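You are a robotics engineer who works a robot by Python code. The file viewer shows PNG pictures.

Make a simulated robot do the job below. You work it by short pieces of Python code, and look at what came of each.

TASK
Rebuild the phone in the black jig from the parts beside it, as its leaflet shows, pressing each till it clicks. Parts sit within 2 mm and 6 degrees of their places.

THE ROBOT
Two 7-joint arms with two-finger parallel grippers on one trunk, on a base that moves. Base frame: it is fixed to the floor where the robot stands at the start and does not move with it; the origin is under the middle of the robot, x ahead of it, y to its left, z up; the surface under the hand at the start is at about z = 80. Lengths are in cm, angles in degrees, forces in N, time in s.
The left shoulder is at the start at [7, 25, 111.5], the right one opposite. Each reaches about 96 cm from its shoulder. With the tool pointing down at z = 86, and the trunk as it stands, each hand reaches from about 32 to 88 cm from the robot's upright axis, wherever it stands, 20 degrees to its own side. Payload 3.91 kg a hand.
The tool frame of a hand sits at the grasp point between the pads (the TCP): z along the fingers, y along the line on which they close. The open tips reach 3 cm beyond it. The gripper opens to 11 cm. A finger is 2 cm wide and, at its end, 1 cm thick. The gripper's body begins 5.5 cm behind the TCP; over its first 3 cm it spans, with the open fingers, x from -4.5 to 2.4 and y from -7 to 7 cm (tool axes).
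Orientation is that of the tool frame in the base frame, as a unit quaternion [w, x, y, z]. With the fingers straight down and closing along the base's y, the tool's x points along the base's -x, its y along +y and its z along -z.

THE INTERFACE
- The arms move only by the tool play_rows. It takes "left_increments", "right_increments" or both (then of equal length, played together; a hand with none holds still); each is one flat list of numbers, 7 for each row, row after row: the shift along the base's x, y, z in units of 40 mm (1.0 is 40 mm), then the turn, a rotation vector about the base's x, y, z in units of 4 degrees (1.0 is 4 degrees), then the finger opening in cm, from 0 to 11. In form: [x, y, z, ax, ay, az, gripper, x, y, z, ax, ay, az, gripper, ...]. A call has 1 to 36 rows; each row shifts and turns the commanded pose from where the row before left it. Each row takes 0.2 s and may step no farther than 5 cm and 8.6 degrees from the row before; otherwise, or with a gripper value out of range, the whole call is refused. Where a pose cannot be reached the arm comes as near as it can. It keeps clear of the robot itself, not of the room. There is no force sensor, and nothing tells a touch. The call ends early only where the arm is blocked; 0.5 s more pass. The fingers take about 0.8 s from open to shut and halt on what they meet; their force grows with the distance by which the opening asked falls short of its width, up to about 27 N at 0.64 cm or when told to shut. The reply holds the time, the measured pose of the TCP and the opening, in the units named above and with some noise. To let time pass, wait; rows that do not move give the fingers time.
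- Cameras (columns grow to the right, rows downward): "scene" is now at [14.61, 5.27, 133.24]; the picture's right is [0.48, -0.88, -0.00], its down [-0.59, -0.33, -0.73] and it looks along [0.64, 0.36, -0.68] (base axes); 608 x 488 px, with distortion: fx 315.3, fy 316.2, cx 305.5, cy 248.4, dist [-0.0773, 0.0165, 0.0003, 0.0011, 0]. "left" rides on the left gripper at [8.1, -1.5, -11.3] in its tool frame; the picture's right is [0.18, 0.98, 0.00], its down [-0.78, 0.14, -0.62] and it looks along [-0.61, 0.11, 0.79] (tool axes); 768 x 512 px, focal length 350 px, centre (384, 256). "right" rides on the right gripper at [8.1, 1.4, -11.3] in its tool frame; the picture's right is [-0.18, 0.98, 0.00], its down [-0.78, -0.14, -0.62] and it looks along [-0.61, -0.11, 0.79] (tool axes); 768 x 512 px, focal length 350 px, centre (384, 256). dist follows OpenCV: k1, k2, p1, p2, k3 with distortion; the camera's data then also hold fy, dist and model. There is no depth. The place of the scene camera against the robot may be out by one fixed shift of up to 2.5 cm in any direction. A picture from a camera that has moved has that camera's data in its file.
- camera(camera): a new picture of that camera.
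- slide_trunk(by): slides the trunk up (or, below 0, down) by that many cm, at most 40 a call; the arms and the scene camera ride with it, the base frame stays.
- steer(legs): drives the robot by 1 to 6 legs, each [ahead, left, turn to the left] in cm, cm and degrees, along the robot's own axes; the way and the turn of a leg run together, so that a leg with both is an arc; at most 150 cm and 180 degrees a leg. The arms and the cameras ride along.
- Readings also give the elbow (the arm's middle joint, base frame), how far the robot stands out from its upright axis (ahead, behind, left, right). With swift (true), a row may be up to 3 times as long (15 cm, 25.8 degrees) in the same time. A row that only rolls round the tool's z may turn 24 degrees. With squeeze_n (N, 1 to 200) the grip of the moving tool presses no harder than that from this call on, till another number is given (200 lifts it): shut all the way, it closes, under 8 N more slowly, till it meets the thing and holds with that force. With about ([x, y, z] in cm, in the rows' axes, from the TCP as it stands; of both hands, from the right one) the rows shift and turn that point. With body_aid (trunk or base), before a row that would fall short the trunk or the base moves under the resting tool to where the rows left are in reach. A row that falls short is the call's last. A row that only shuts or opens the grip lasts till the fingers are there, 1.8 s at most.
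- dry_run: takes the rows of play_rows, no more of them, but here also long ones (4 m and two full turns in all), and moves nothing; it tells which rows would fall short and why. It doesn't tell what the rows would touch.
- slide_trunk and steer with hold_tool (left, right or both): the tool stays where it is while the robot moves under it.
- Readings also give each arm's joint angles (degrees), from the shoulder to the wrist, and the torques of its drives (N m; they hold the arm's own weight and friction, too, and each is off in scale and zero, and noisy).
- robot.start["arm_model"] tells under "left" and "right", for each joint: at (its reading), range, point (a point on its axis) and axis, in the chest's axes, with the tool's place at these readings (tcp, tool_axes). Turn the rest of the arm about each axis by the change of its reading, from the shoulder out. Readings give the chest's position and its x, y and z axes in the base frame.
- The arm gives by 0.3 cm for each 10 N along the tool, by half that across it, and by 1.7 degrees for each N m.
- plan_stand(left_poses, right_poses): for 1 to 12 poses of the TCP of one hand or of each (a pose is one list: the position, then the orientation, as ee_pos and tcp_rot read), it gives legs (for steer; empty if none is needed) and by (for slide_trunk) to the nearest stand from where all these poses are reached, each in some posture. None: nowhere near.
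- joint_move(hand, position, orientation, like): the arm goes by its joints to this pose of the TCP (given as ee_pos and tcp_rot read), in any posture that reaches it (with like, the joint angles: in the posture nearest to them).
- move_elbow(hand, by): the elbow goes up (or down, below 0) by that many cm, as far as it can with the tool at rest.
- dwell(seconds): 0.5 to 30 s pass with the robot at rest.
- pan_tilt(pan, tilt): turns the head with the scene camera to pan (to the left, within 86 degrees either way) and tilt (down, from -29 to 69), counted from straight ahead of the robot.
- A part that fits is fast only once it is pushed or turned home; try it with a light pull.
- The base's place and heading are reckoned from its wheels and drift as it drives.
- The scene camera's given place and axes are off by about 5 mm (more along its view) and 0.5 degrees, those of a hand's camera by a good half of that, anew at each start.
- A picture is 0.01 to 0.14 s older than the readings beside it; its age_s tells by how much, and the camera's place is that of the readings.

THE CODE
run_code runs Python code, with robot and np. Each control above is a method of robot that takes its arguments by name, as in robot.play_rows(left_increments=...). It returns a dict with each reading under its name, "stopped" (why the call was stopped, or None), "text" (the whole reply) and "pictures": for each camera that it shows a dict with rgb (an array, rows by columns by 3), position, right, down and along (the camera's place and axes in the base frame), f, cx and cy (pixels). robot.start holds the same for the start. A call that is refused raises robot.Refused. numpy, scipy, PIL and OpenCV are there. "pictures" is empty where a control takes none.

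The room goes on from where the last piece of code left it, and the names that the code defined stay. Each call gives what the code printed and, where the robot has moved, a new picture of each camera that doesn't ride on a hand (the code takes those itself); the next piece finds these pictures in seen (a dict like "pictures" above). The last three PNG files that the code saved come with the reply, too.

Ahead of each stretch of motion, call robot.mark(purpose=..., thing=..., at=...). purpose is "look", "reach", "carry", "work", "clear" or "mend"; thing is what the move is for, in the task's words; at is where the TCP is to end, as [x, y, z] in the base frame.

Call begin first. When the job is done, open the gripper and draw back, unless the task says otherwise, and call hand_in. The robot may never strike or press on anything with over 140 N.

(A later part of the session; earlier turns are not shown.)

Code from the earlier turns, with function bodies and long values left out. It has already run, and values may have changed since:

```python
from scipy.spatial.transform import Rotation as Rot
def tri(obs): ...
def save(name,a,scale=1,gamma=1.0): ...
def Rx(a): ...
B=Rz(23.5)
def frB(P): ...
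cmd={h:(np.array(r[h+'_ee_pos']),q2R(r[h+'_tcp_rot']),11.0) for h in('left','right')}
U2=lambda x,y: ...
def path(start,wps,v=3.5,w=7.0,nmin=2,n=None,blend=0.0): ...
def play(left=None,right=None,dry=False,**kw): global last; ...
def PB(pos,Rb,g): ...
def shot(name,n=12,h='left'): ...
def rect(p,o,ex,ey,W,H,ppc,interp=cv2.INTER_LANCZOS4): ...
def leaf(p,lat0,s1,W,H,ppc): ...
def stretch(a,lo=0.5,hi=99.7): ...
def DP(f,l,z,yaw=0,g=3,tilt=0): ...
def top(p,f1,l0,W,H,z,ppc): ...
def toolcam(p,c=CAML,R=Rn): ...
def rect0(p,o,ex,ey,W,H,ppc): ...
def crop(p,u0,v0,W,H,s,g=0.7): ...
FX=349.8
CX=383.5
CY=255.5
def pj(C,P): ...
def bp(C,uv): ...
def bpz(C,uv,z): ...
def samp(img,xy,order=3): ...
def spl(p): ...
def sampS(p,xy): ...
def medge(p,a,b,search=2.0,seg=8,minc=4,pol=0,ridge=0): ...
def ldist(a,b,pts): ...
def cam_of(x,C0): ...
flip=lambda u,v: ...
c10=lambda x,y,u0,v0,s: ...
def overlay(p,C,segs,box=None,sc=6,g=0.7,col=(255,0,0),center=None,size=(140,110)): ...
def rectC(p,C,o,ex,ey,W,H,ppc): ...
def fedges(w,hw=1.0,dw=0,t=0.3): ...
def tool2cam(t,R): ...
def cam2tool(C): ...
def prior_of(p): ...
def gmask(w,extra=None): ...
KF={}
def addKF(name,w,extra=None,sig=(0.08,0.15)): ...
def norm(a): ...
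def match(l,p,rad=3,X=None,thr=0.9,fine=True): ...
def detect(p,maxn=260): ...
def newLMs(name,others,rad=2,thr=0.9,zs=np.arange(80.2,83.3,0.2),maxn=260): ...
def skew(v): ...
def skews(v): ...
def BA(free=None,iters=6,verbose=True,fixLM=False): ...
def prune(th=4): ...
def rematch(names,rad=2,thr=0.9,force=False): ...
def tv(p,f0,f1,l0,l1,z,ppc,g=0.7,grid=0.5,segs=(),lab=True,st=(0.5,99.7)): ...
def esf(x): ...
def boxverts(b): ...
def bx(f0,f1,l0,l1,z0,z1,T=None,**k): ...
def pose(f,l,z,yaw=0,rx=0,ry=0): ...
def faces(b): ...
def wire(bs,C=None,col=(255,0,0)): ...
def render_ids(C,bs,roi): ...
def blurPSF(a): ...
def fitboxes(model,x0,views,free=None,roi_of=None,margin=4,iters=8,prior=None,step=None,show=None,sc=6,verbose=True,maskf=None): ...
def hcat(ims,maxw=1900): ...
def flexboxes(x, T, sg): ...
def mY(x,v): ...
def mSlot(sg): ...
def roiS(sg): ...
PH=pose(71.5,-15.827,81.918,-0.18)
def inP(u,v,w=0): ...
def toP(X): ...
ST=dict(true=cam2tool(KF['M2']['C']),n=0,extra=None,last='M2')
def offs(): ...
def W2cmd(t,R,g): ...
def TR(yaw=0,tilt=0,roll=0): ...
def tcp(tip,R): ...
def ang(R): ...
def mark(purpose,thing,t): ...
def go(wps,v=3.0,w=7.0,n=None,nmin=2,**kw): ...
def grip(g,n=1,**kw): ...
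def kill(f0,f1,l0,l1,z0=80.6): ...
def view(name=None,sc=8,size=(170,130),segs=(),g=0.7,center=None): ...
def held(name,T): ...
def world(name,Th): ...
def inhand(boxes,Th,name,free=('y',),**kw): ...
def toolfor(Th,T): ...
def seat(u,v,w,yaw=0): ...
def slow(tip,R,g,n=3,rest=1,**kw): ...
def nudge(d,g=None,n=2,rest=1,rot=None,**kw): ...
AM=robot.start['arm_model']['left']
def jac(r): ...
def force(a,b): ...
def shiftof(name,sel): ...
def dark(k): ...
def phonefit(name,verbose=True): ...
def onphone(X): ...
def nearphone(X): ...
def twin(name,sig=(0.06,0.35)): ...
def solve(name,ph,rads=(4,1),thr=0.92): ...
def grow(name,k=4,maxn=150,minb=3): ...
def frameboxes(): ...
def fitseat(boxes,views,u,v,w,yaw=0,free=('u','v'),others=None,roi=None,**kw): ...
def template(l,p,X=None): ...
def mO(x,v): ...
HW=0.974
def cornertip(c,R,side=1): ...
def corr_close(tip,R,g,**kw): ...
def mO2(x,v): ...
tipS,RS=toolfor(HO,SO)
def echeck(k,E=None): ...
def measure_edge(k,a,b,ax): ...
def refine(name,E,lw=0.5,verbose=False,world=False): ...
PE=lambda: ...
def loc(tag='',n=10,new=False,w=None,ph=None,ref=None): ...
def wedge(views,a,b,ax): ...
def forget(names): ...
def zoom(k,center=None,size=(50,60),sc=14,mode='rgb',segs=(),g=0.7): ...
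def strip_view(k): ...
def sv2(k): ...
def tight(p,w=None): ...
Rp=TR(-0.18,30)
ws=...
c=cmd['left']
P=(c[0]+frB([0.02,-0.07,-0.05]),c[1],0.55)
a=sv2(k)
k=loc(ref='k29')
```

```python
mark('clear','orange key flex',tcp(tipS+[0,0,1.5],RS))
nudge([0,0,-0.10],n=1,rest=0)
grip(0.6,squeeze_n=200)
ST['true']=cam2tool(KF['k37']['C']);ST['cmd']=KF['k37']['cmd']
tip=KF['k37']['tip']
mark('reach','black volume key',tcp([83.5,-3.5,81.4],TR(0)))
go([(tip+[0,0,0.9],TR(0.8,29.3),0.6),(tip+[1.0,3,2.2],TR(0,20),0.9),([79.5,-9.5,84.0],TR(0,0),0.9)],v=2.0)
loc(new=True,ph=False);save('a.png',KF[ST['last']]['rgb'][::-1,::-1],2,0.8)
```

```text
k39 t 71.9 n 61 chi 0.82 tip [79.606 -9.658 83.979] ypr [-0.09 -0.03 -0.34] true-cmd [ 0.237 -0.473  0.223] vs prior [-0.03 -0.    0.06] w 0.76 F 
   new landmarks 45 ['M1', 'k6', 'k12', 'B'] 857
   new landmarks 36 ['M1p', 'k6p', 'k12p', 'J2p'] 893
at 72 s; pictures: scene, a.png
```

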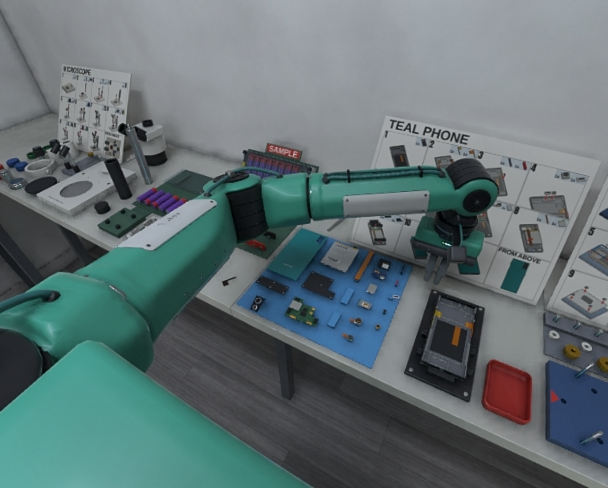

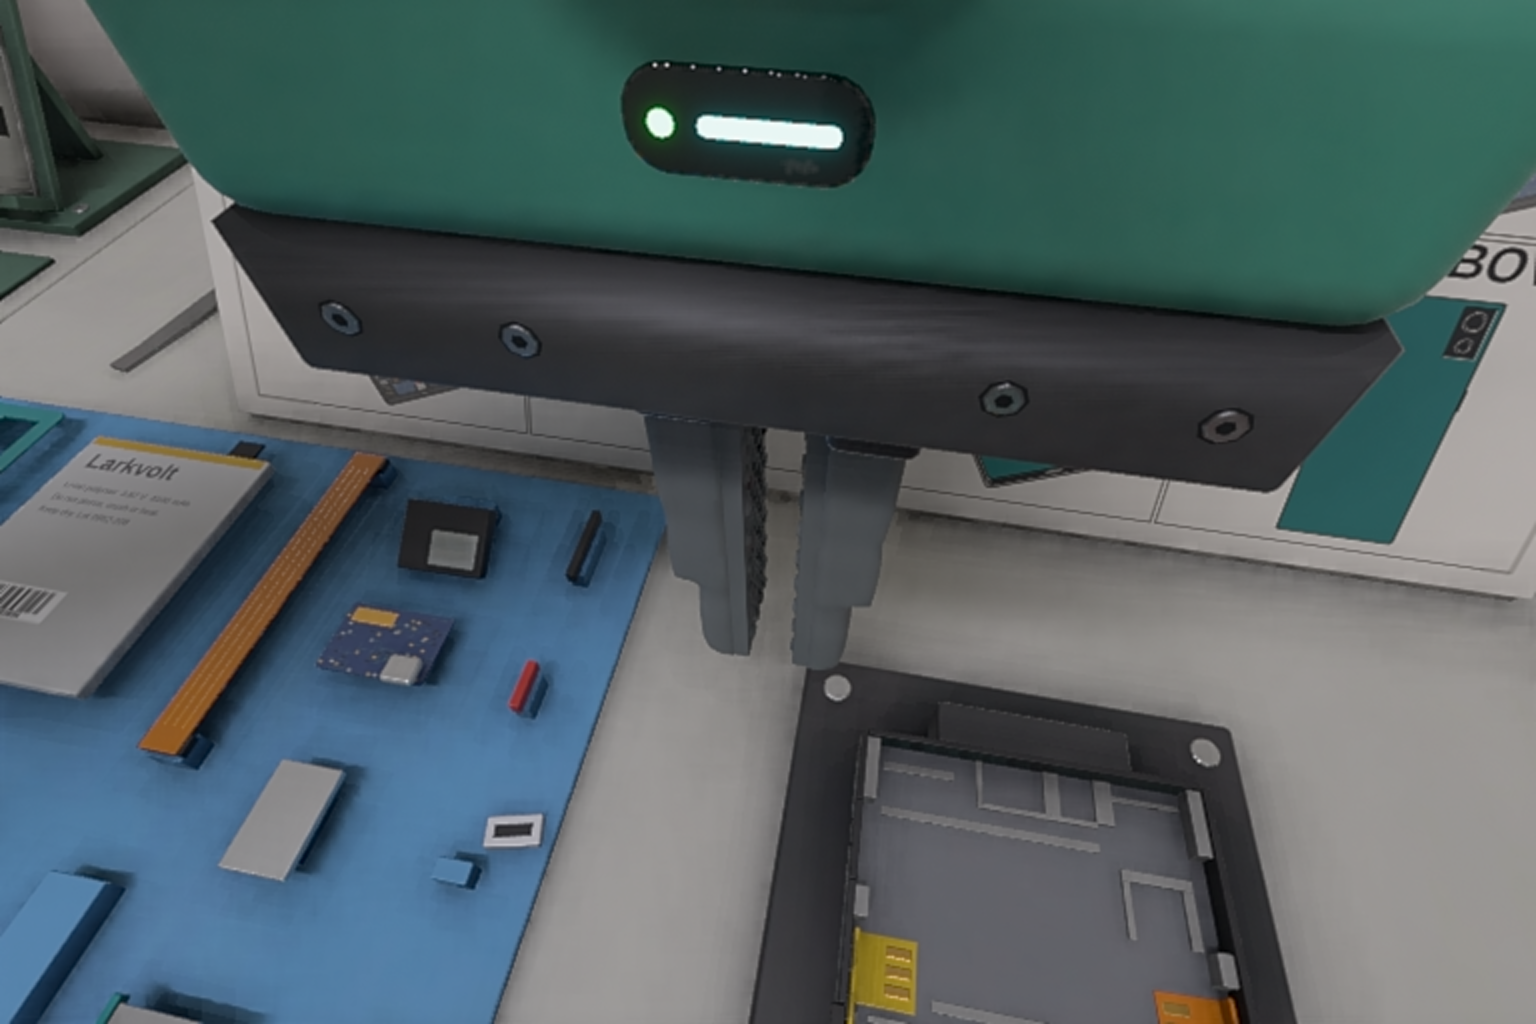

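```python
def triK(obs):
    return tri([(dict(position=KF[k]['C'][1],right=KF[k]['C'][0][0],down=KF[k]['C'][0][1],along=KF[k]['C'][0][2],f=FX,cx=CX,cy=CY),U2(*uv)) for k,uv in obs])
Xb,e=triK([('k39',(583,544)),('J1',(279,459))]);print(Xb,e)
Xr,e=triK([('k39',(523,682)),('J1',(190,563))]);print(Xr,e)
def mKey(x,v):
    T=pose(x['f'],x['l'],x['z'],x['yaw'])
    return [bx(-x['L']/2,x['L']/2,-x['W']/2,x['W']/2,0,x['H'],T),bx(x['pf']-x['pL']/2,x['pf']+x['pL']/2,x['pl']-x['pW']/2,x['pl']+x['pW']/2,x['zm'],x['z'],pose(x['f'],x['l'],0,0))]
VS=['J1','k5','k12','k39','k25','M1']
xB=fitboxes(mKey,dict(f=Xb[0],l=Xb[1],z=81.15,yaw=0,L=2.35,W=0.25,H=0.33,pf=0,pl=0,pL=1.8,pW=0.4,zm=80.5),VS,iters=12,show='a.png',sc=7,maskf=tight)
xR=fitboxes(mKey,dict(f=Xr[0],l=Xr[1],z=81.15,yaw=0,L=1.25,W=0.25,H=0.33,pf=0,pl=0,pL=1.0,pW=0.4,zm=80.5),VS+['J2'],iters=12,show='b.png',sc=7,maskf=tight)
```

```text
[82.54147748 -3.44547006 81.35595876] [array([-0.1,  0.3]), array([ 0.1, -0.3])]
[78.12015728 -3.42322527 81.42541621] [array([ 0., -0.]), array([-0.,  0.])]
rms {'J1': 3.8, 'k39': 4.4, 'k25': 17.3, 'M1': 4.1} f=82.536(0.005) l=-3.453(0.004) z=81.074(0.007) yaw=-0.328(0.165) L=2.313(0.008) W=0.233(0.005) H=0.383(0.008) pf=-0.007(0.008) pl=-0.011(0.007) pL=1.742(0.010) pW=0.496(0.010) zm=80.376(0.008)
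rms {'J1': 5.6, 'k5': 5.3, 'k12': 4.4, 'k39': 7.8, 'k25': 9.6, 'M1': 4.2, 'J2': 3.9} f=78.072(0.006) l=-3.423(0.005) z=81.099(0.009) yaw=0.545(0.306) L=1.238(0.008) W=0.262(0.005) H=0.369(0.008) pf=-0.006(0.009) pl=-0.020(0.008) pL=0.979(0.011) pW=0.490(0.010) zm=80.392(0.009)
at 72 s; pictures: a.png, b.png
```

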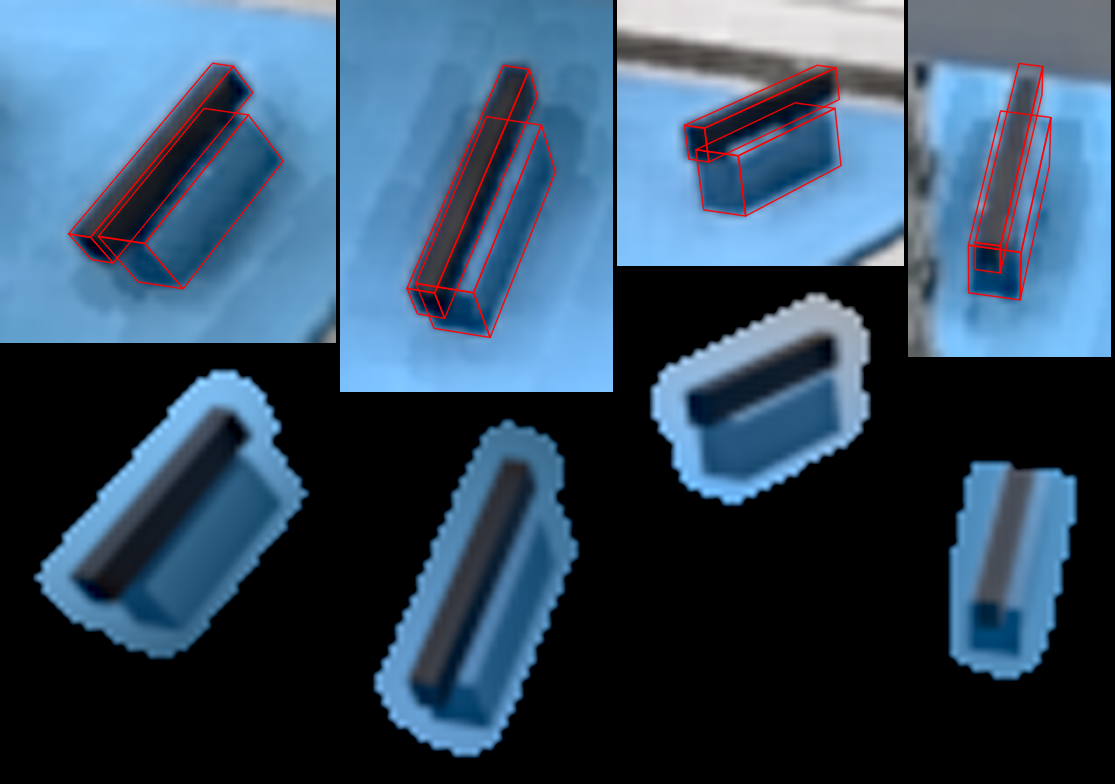

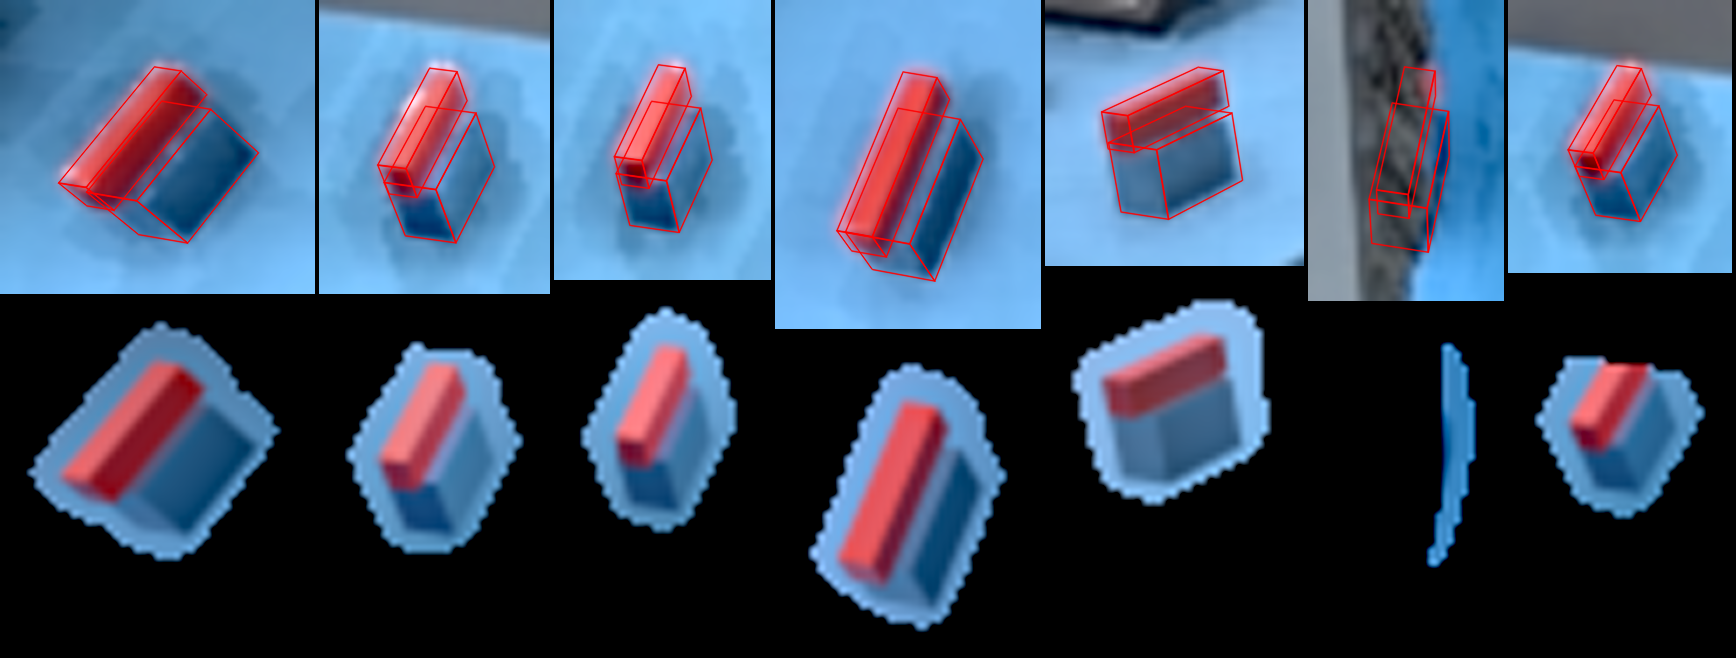

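```python
def keyboxes(x): return lambda T:[bx(-x['L']/2,x['L']/2,-x['W']/2,x['W']/2,0,x['H'],T)]
xB.update(L=2.33,W=0.24,H=0.375,z=81.082);xR.update(W=0.245,H=0.375,z=81.09,L=1.235)
TB=pose(xB['f'],xB['l'],xB['z'],-0.25);Rg=TR(-0.25);gp=TB[0]+[0,0,0.375-0.18]
mark('reach','black volume key',tcp(gp,Rg))
def approach(gp,Rg,g,via=(),h=1.0,v=2.2,nd=3):
    ws=[W2cmd(tcp(a,R),R,g_) for a,R,g_ in list(via)+[(gp+[0,0,h],Rg,g)]];P2=W2cmd(tcp(gp,Rg),Rg,g)
    ps=path(cmd['left'],ws,v=v)+path(ws[-1],[P2],n=nd)
    return play([(a,b,float(g)) for a,b,_ in ps])
approach(gp,Rg,1.1)
k=loc(ph=False);print(gp);save('a.png',zoom(k,size=(100,100),sc=9,segs=wire(keyboxes(xB)(TB),KF[k]['C'])))
```

```text
k40 t 73.8 n 50 chi 0.52 tip [82.367 -3.445 81.261] ypr [-0.03 -0.06 -0.19] true-cmd [ 0.071 -0.455  0.207] vs prior [-0.   -0.01 -0.07] w 1.09 F 
[82.53611247 -3.45293613 81.277     ]
at 74 s; pictures: scene, a.png
```

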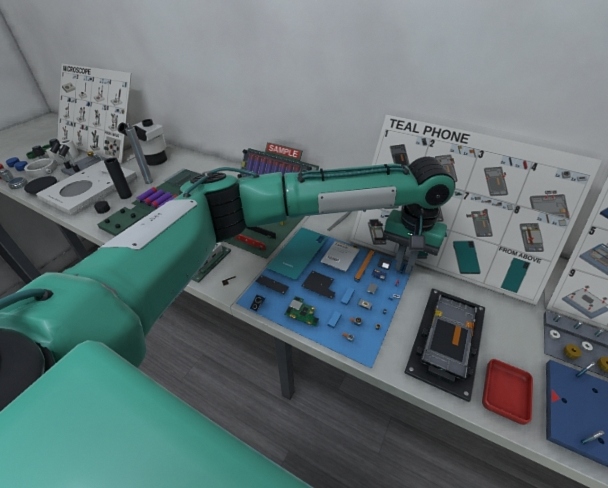

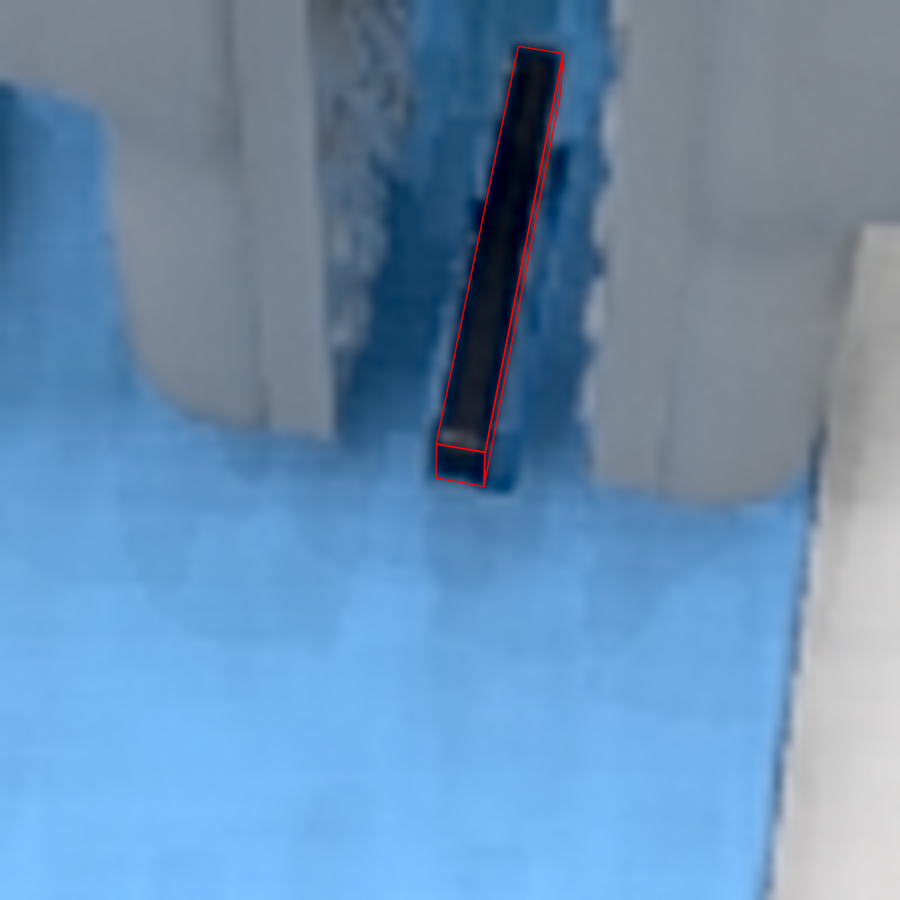

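```python
corr_close(gp+[-0.04,0,-0.01],Rg,0.13)
kG=loc(ph=False,ref='k40');save('a.png',zoom(kG,size=(70,70),sc=12,segs=wire(keyboxes(xB)(TB),KF[kG]['C'])))
```

```text
k41 t 74.5 n 50 chi 0.63 tip [82.507 -3.405 81.279] ypr [-0.54  0.36  0.09] true-cmd [ 0.063 -0.411  0.22 ] vs prior [-0.06 -0.14 -0.05] w 0.16 F [ 0.4 -0.3  0.1]
at 75 s; pictures: scene, a.png
```

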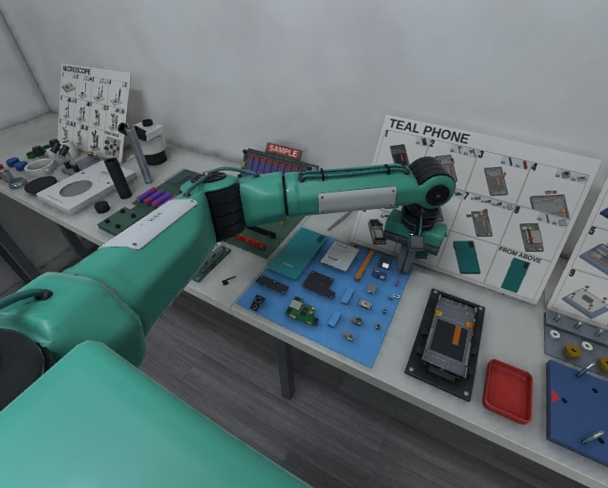

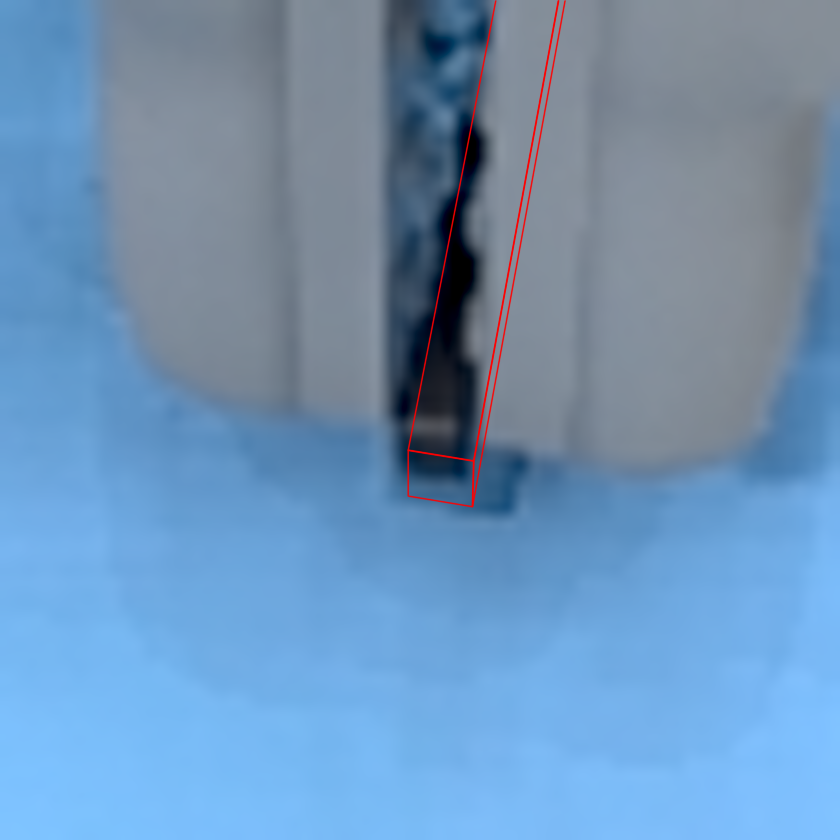

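```python
def corr_close(tip,R,g,**kw):
    P=W2cmd(tcp(tip,R),R,cmd['left'][2]);return play([P,P,(P[0],P[1],float(g))],**kw)
def square(Th,axis=0):
    """centre a held part between the pads and square it to them; axis: the part's axis that lies along the pads"""
    ex=Th[1][:,axis]*[1,0,1];ex/=np.linalg.norm(ex);ez=Th[1][:,2]*[1,0,1];ez-=ex*(ez@ex);ez/=np.linalg.norm(ez)
    return (Th[0]*[1,0,1],np.c_[ex,np.cross(ez,ex),ez] if axis==0 else np.c_[np.cross(ex,ez),ex,ez])
HB=square(held('k41',(TB[0]+[0.09,0,0],TB[1])));print(HB[0])
kill(81,84,-4,-3,80.9)
SB=seat(0.195,3.735,0.13);tipS,RS=toolfor(HB,SB)
mark('carry','black volume key',tcp(tipS,RS))
tip=KF['k41']['tip']
go([(tip+[0,0,0.8],Rg,0.13),(tip+[-1,-0.7,2.0],Rg,0.13),(tipS+[1,1,1.3],RS,0.13),(tipS+[0,0,0.7],RS,0.13)],v=2.0)
k=loc(new=True);HB2=inhand(keyboxes(xB),HB,k,free=('x','y'),maskf=tight,margin=3)
save('a.png',zoom(k,size=(70,70),sc=12,segs=wire(keyboxes(xB)(world(k,HB2)),KF[k]['C']),g=0.55))
```

```text
[-0.11847361 -0.          3.19810466]
k42 t 76.8 n 265 chi 0.70 tip [ 71.8   -12.074  82.797] ypr [-0.32 -0.05  0.32] true-cmd [ 0.297 -0.409  0.071] vs prior [-0.01 -0.04  0.03] w 0.16 F 
   phone: n 70 66 chi 0.88 tip in P [0.333 3.678 0.871] ypr [-1.07  0.04  0.27] | frame shift [0.003 0.073 0.005] rot [0.05 0.09 0.76] rise at tip 0.007
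   new landmarks 85 ['J2', 'k39', 'M1', 'k41'] 978
   new landmarks 39 ['J2p', 'k39p', 'M1p', 'J1p'] 1017
rms {'k42p': 11.3} x=-0.073(0.028) y=-0.003(0.142)
at 77 s; pictures: scene, a.png
```

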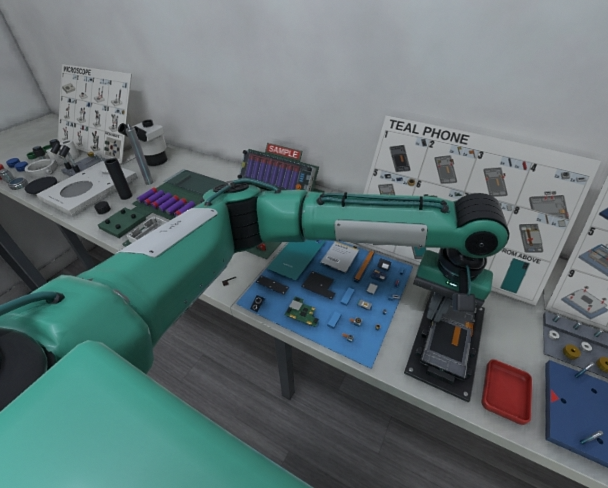

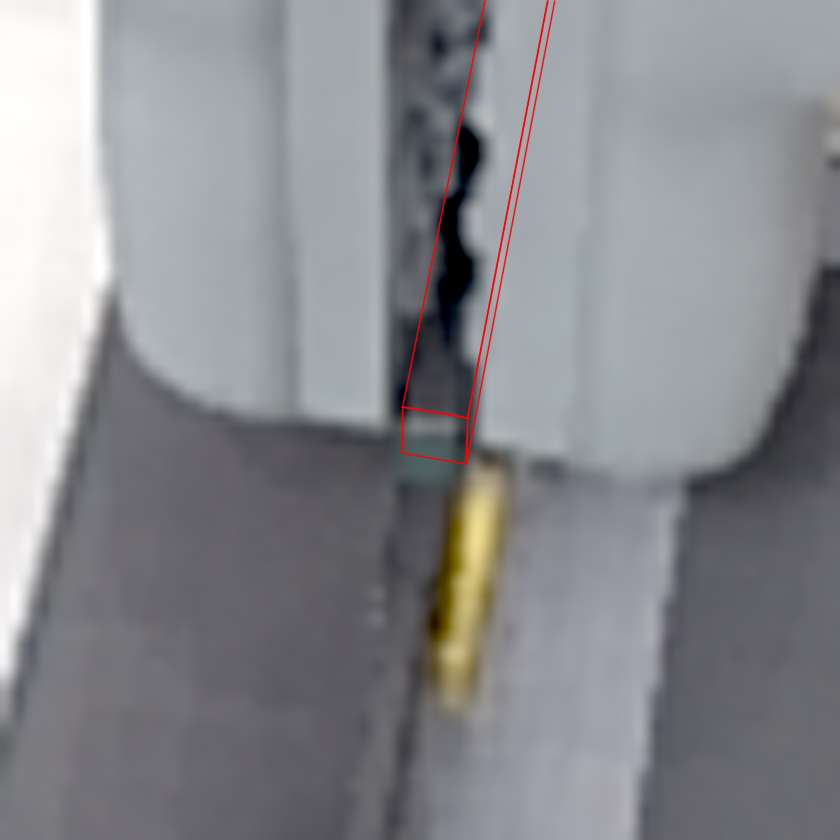

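```python
def partP(k,H): 
    T=world(k,H);return toP(T[0]).round(3),Rot.from_matrix(PH[1].T@T[1]).as_euler('ZYX',degrees=True).round(2)
slow(tipS+[0,0,0.52],RS,0.13,n=2,rest=0)
k=loc(ref='k42');print(partP(k,HB),toP(SB[0]))
```

```text
k43 t 77.5 n 336 chi 0.76 tip [ 71.562 -12.027  82.81 ] ypr [0.7  0.51 0.19] true-cmd [ 0.305 -0.428  0.108] vs prior [0.06 0.01 0.01] w 0.16 F [ 0.  -0.7 -0. ]
   phone: n 96 68 chi 0.88 tip in P [0.094 3.724 0.891] ypr [-0.07  0.58  0.21] | frame shift [0.006 0.075 0.002] rot [-0.02  0.08  0.77] rise at tip 0.000
(array([0.214, 3.725, 0.695]), array([ 0.12, -0.22,  0.21])) [0.195 3.735 0.13 ]
at 78 s; pictures: scene
```

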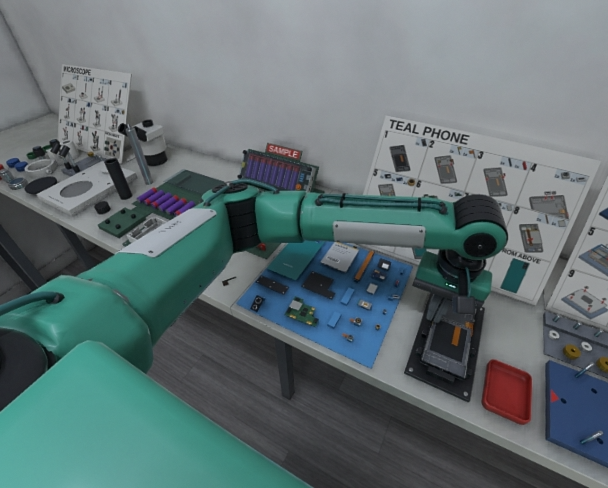

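```python
slow(tipS+[0,0,0.07],RS,0.13,n=2,rest=0)
k=loc(ref='k42');print(partP(k,HB),toP(SB[0]))
save('a.png',zoom(k,size=(70,70),sc=12,segs=wire(keyboxes(xB)(world(k,HB)),KF[k]['C']),g=0.55))
```

```text
k44 t 78.3 n 321 chi 0.77 tip [ 71.546 -11.944  82.345] ypr [ 0.68  0.22 -0.43] true-cmd [ 0.311 -0.334  0.137] vs prior [-0.02  0.    0.06] w 0.16 F [ 0.4 -0.6  0.4]
   phone: n 92 69 chi 0.92 tip in P [0.096 3.797 0.434] ypr [-0.17  0.3  -0.3 ] | frame shift [-0.006  0.084  0.002] rot [-0.13  0.09  0.85] rise at tip -0.007
(array([0.216, 3.796, 0.236]), array([ 0.01,  0.06, -0.3 ])) [0.195 3.735 0.13 ]
at 78 s; pictures: scene, a.png
```

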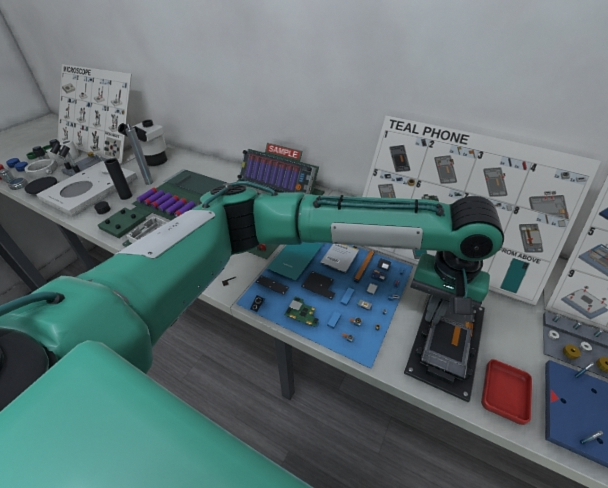

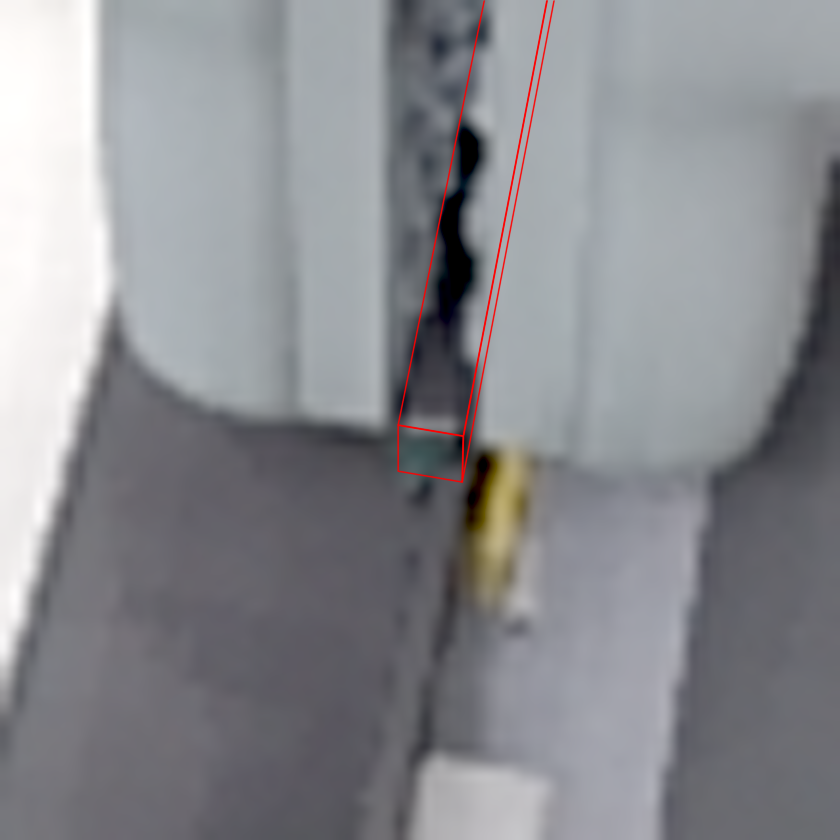

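```python
nudge([-0.01,-0.075,-0.11],n=2,rest=0)
k=loc(ref='k42');print(partP(k,HB),toP(SB[0]))
save('a.png',zoom(k,size=(70,70),sc=12,segs=wire(keyboxes(xB)(world(k,HB)),KF[k]['C']),g=0.55))
```

```text
k45 t 79.0 n 326 chi 0.67 tip [ 71.502 -11.967  82.325] ypr [ 0.7   0.34 -0.45] true-cmd [ 0.269 -0.281  0.227] vs prior [ 0.05 -0.02  0.07] w 0.16 F [ 2.7 -1.1  1.7]
   phone: n 85 71 chi 1.00 tip in P [0.051 3.775 0.404] ypr [-0.13  0.42 -0.43] | frame shift [-0.007  0.084  0.004] rot [-0.02  0.07  0.83] rise at tip 0.003
(array([0.171, 3.774, 0.207]), array([ 0.04, -0.06, -0.43])) [0.195 3.735 0.13 ]
at 79 s; pictures: scene, a.png
```

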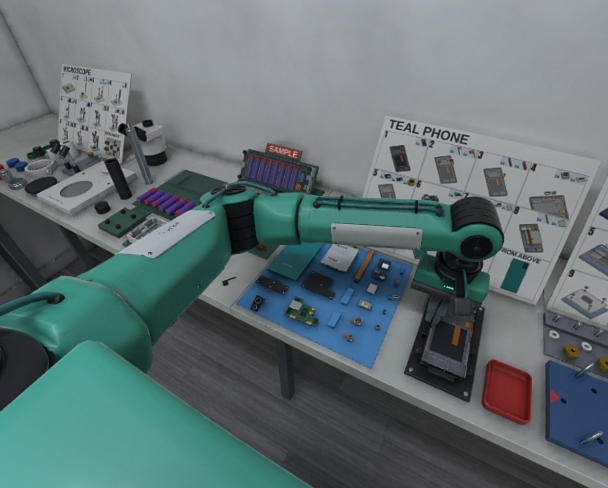

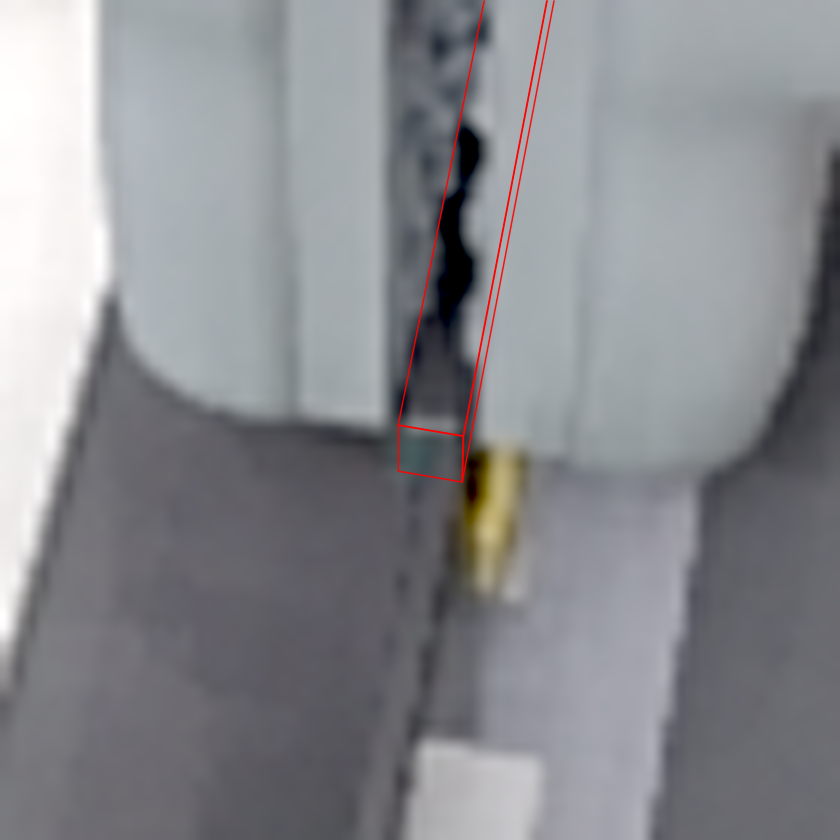

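```python
nudge([0.02,-0.05,0.035],n=1,rest=0)
k=loc(ref='k42');pp=partP(k,HB);print(pp)
if 3.70<pp[0][1]<3.775 and pp[0][2]<0.27:
    grip(0.75)
    k=loc(ref='k42')
save('a.png',hcat([zoom(k,size=(70,90),sc=11,g=0.55),zoom(k,size=(70,90),sc=11,segs=wire(keyboxes(xB)(SB),KF[k]['C']),g=0.55)]))
```

```text
k46 t 79.3 n 321 chi 0.74 tip [ 71.49  -11.988  82.315] ypr [ 0.74  0.44 -0.44] true-cmd [ 0.232 -0.253  0.182] vs prior [ 0.11  0.02 -0.05] w 0.16 F [3.6 0.5 2.3]
   phone: n 92 71 chi 0.81 tip in P [0.04  3.756 0.401] ypr [-0.09  0.52 -0.41] | frame shift [-0.009  0.083 -0.002] rot [-0.03  0.08  0.83] rise at tip -0.004
(array([0.161, 3.755, 0.204]), array([ 0.09, -0.16, -0.41]))
k47 t 79.8 n 312 chi 0.64 tip [ 71.33  -12.096  82.212] ypr [ 0.73  0.46 -0.29] true-cmd [ 0.071 -0.369  0.079] vs prior [ 0.1  -0.01  0.01] w 0.76 F [ 0.4  0.2 -0.3]
   phone: n 83 72 chi 1.01 tip in P [-0.167  3.736  0.298] ypr [ 0.53  0.55 -0.23] | frame shift [-0.002 -0.006 -0.001] rot [-0.06  0.08  0.21] rise at tip -0.004
at 80 s; pictures: scene, a.png
```

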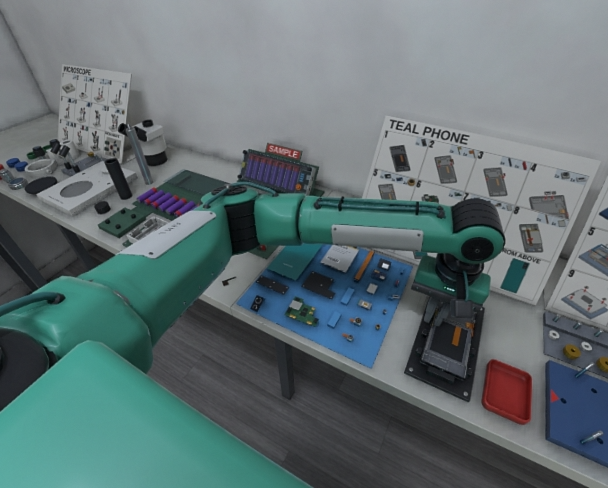

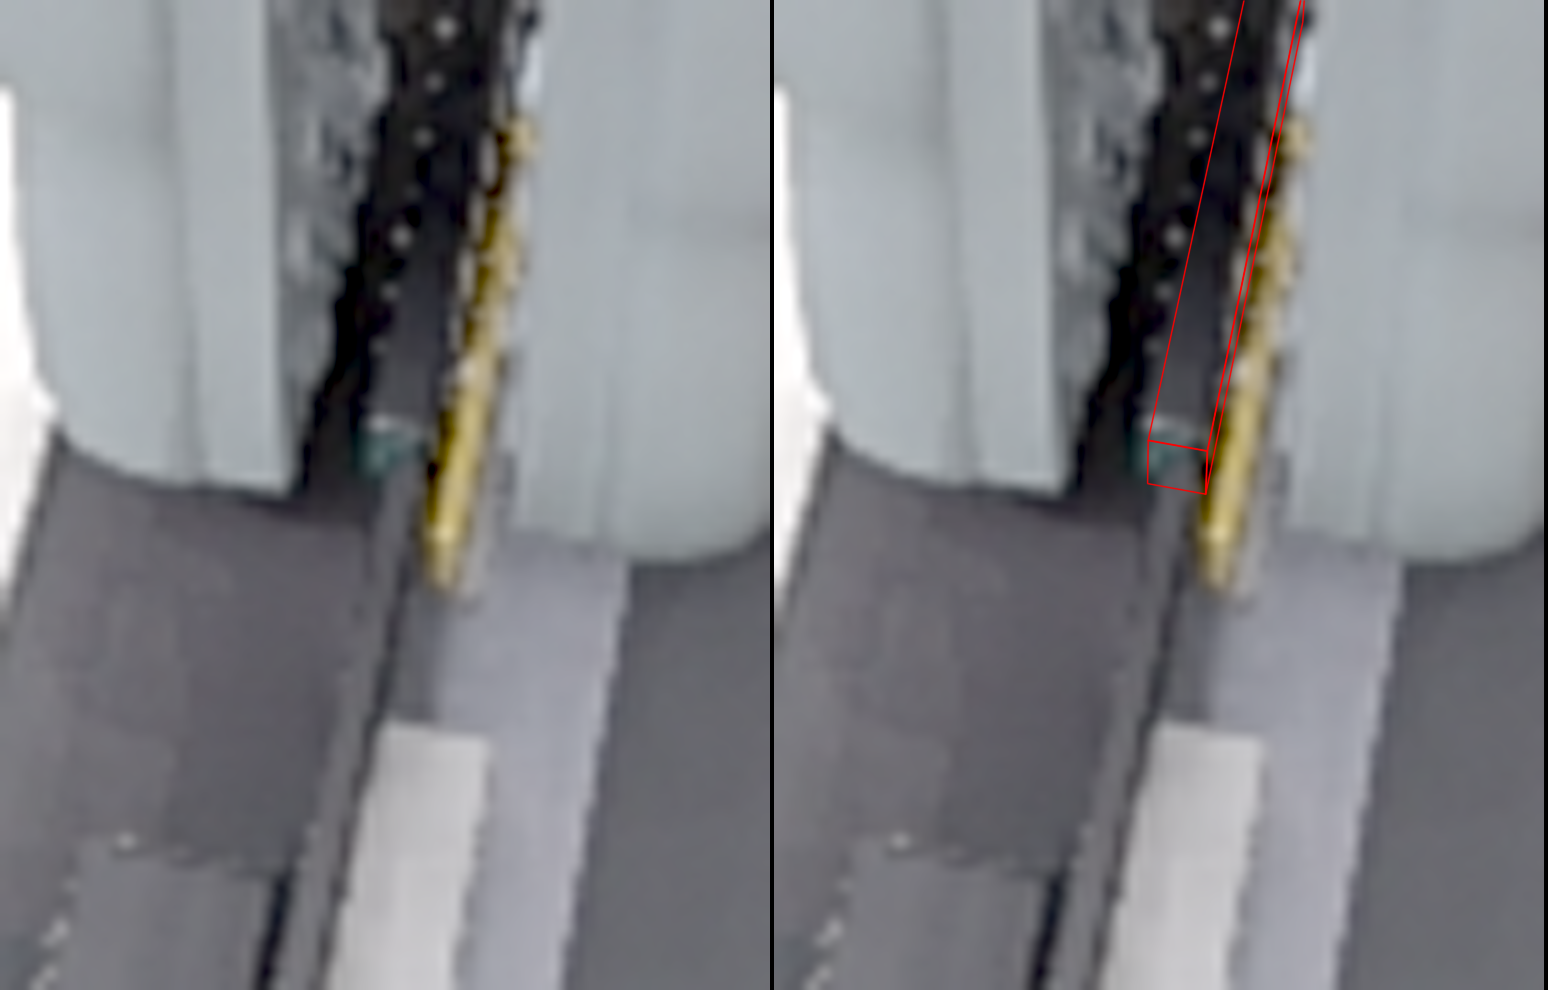

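```python
Rp=TR(-0.18,0,-1.0);tp=inP(0.195,0,0.57)
mark('work','black volume key',tcp(tp,Rp))
ST['true']=(ST['true'][0]+[0.1,0,0.07],ST['true'][1])
nudge([0.05,0,0.6],n=2,rest=0)
P=W2cmd(tcp(tp+[0,0,0.30],Rp),Rp,7.1)
play([(a,b,7.1) for a,b,_ in path(cmd['left'],[P],n=4)]+[P])
k=loc(ref='k42')
def fing(k,sg,w=None,dy=0.15,x=0):
    p=KF[k];w=p['w'] if w is None else w;return toP(p['tip']+p['R']@[x,sg*(w/2+dy),0]).round(3)
print(fing(k,1),fing(k,-1))
def keyview(k,S,x,size=(60,90),sc=11,g=0.55): return hcat([zoom(k,center=S[0],size=size,sc=sc,g=g),zoom(k,center=S[0],size=size,sc=sc,segs=wire(keyboxes(x)(S),KF[k]['C']),g=g)])
save('a.png',keyview(k,SB,xB))
```

```text
k48 t 81.6 n 223 chi 0.77 tip [ 71.606 -15.817  82.67 ] ypr [-0.14 -0.41 -0.89] true-cmd [ 0.114 -0.361  0.035] vs prior [ 0.06  0.05 -0.01] w 7.12 F [0.1 0.1 0.4]
   phone: n 90 74 chi 0.78 tip in P [0.109 0.011 0.756] ypr [-0.33 -0.39 -0.88] | frame shift [-0.004 -0.001 -0.004] rot [-0.01  0.03  0.19] rise at tip -0.004
[0.119 3.72  0.699] [ 0.1   -3.699  0.813]
at 82 s; pictures: scene, a.png
```

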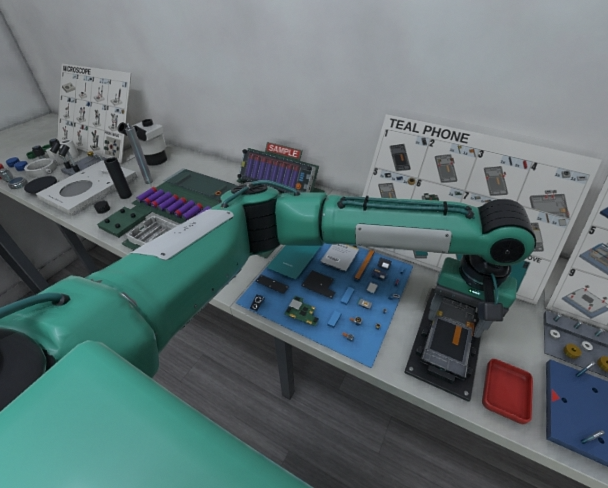

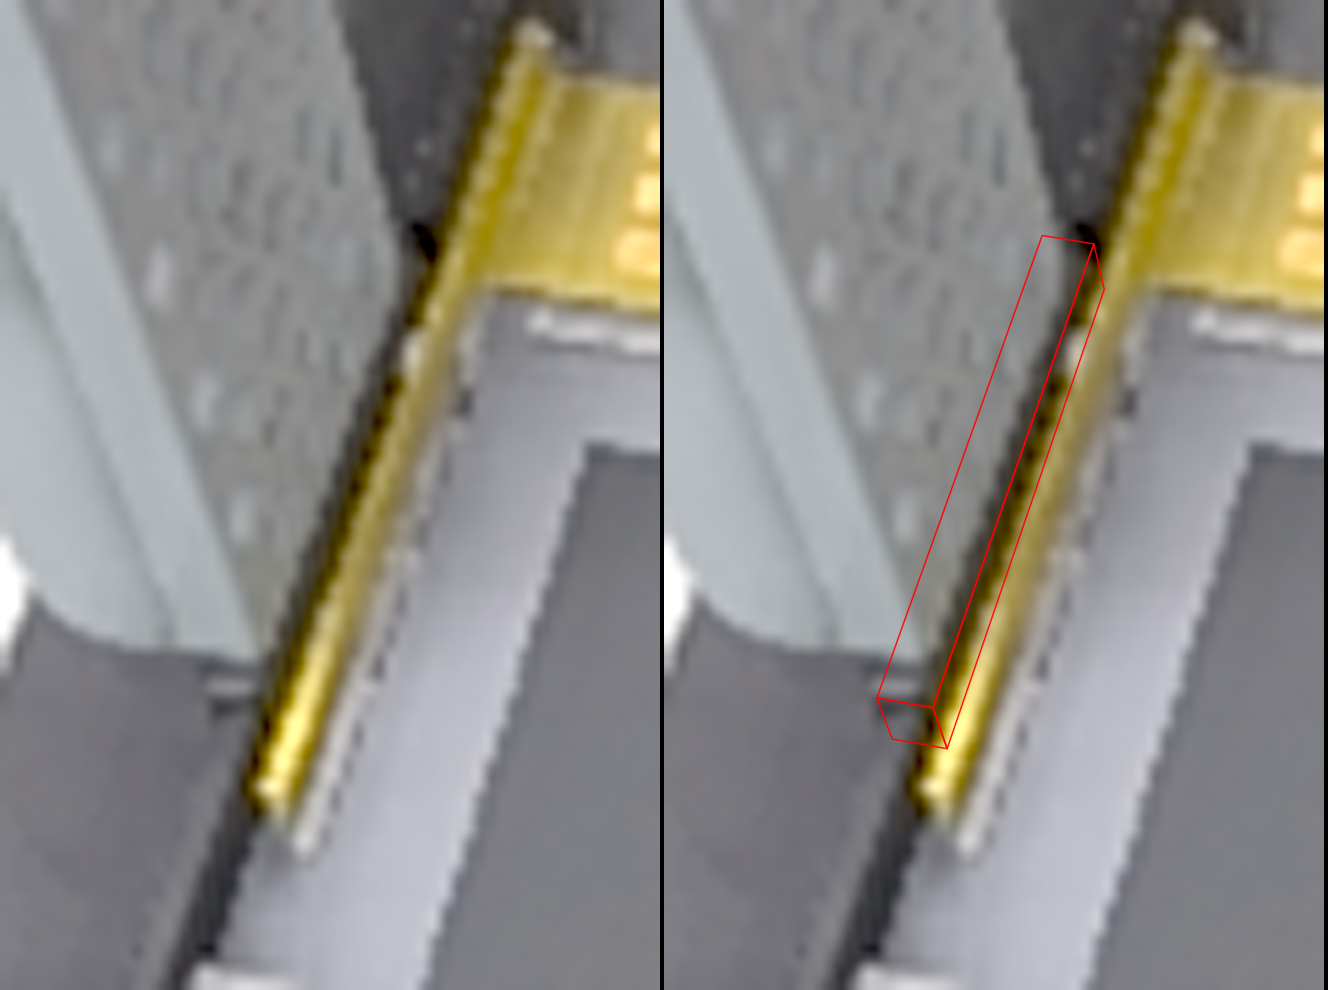

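```python
c=cmd['left'];P=(c[0]+frB([0.07,-0.02,-0.1]),c[1],c[2]);P2=(P[0]+[0,0,-0.46],c[1],c[2])
play([P]+path(P,[P2],n=2))
k=loc(ref='k48');print(fing(k,1),fing(k,-1));save('a.png',keyview(k,SB,xB))
def wrench(a,b):
    ra,rb=KF[a]['read'],KF[b]['read'];r=rb
    q=np.array(r['left_joint angles']);R=np.eye(3);ax=[]
    for i in range(7):
        a_=np.array(AM['axis'][i]);ax.append(R@a_);R=R@Rot.from_rotvec(a_/np.linalg.norm(a_)*np.radians(q[i]-AM['at'][i])).as_matrix()
    J=np.r_[jac(r),B.T@np.array(r['chest axes']).T@np.array(ax).T];d=np.array(rb['left_joint torques'])-np.array(ra['left_joint torques'])
    W_=1/np.array([.5,.5,.25,.3,.08,.08,.05]);return np.linalg.lstsq(J.T*W_[:,None],-d*W_,rcond=None)[0].round(2)
print(wrench('k48',k))
```

```text
k49 t 82.4 n 213 chi 0.77 tip [ 71.707 -15.889  82.581] ypr [-0.12 -0.25 -0.81] true-cmd [ 0.136 -0.418  0.506] vs prior [0.16 0.03 0.04] w 7.13 F [0.5 1.2 7.1]
   phone: n 84 76 chi 1.01 tip in P [ 0.212 -0.077  0.6  ] ypr [-0.32 -0.19  0.47] | frame shift [-0.006  0.001  0.062] rot [-1.28  0.06  0.2 ] rise at tip 0.063
[0.221 3.638 0.63 ] [ 0.203 -3.792  0.569]
[-1.82  4.28  6.97 -0.72 -0.55  0.09]
at 82 s; pictures: scene, a.png
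```

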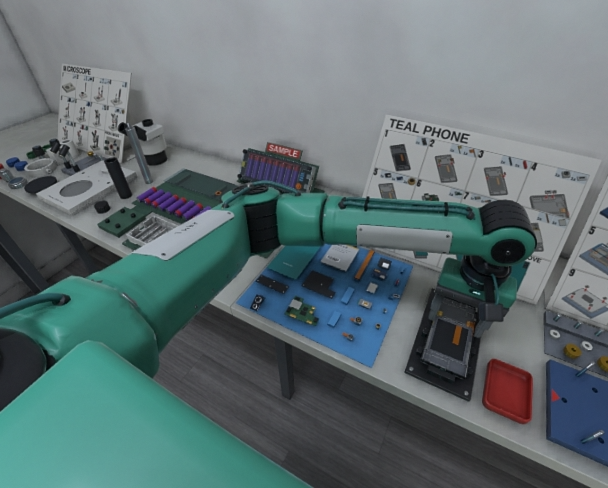

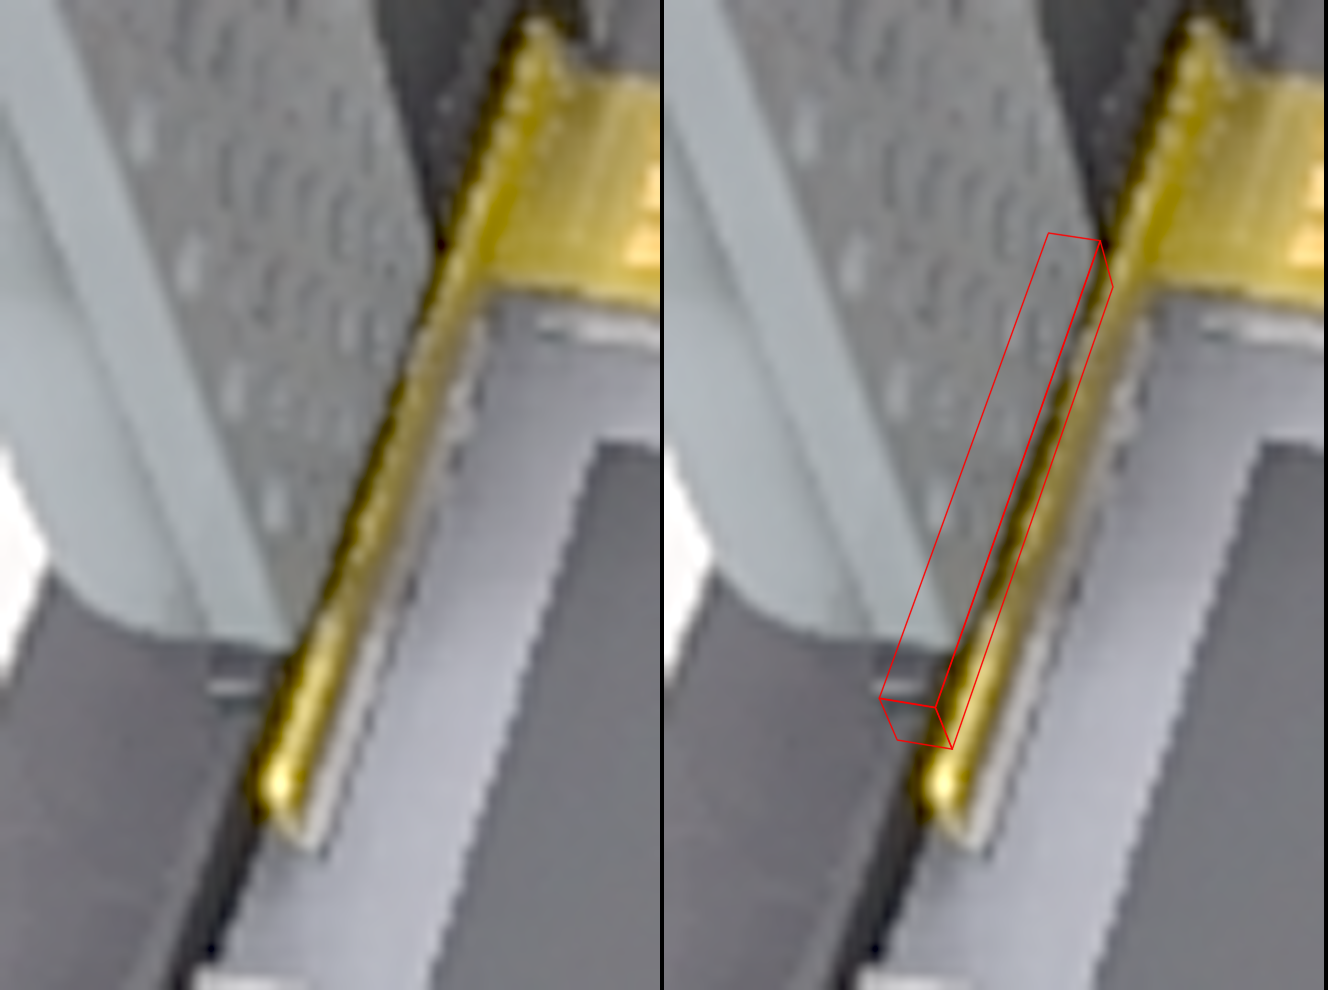

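```python
nudge([0,0.05,-0.22],n=2,rest=0,rot=Rx(-0.3))
k=loc(ref='k48');print(fing(k,1),fing(k,-1));save('a.png',keyview(k,SB,xB));print(wrench('k48',k))
```

```text
k50 t 83.0 n 218 chi 0.71 tip [ 71.715 -15.865  82.484] ypr [-0.19 -0.33 -0.84] true-cmd [ 0.149 -0.458  0.63 ] vs prior [0.02 0.07 0.  ] w 7.1 F [-0.   0.5  7.8]
   phone: n 96 76 chi 0.95 tip in P [ 0.232 -0.045  0.545] ypr [-0.4  -0.21 -0.24] | frame shift [-0.018  0.     0.021] rot [-0.6   0.12  0.21] rise at tip 0.021
[0.246 3.655 0.53 ] [ 0.218 -3.745  0.561]
[-1.15  0.4   7.89  0.06 -0.33  0.03]
at 83 s; pictures: scene, a.png
```

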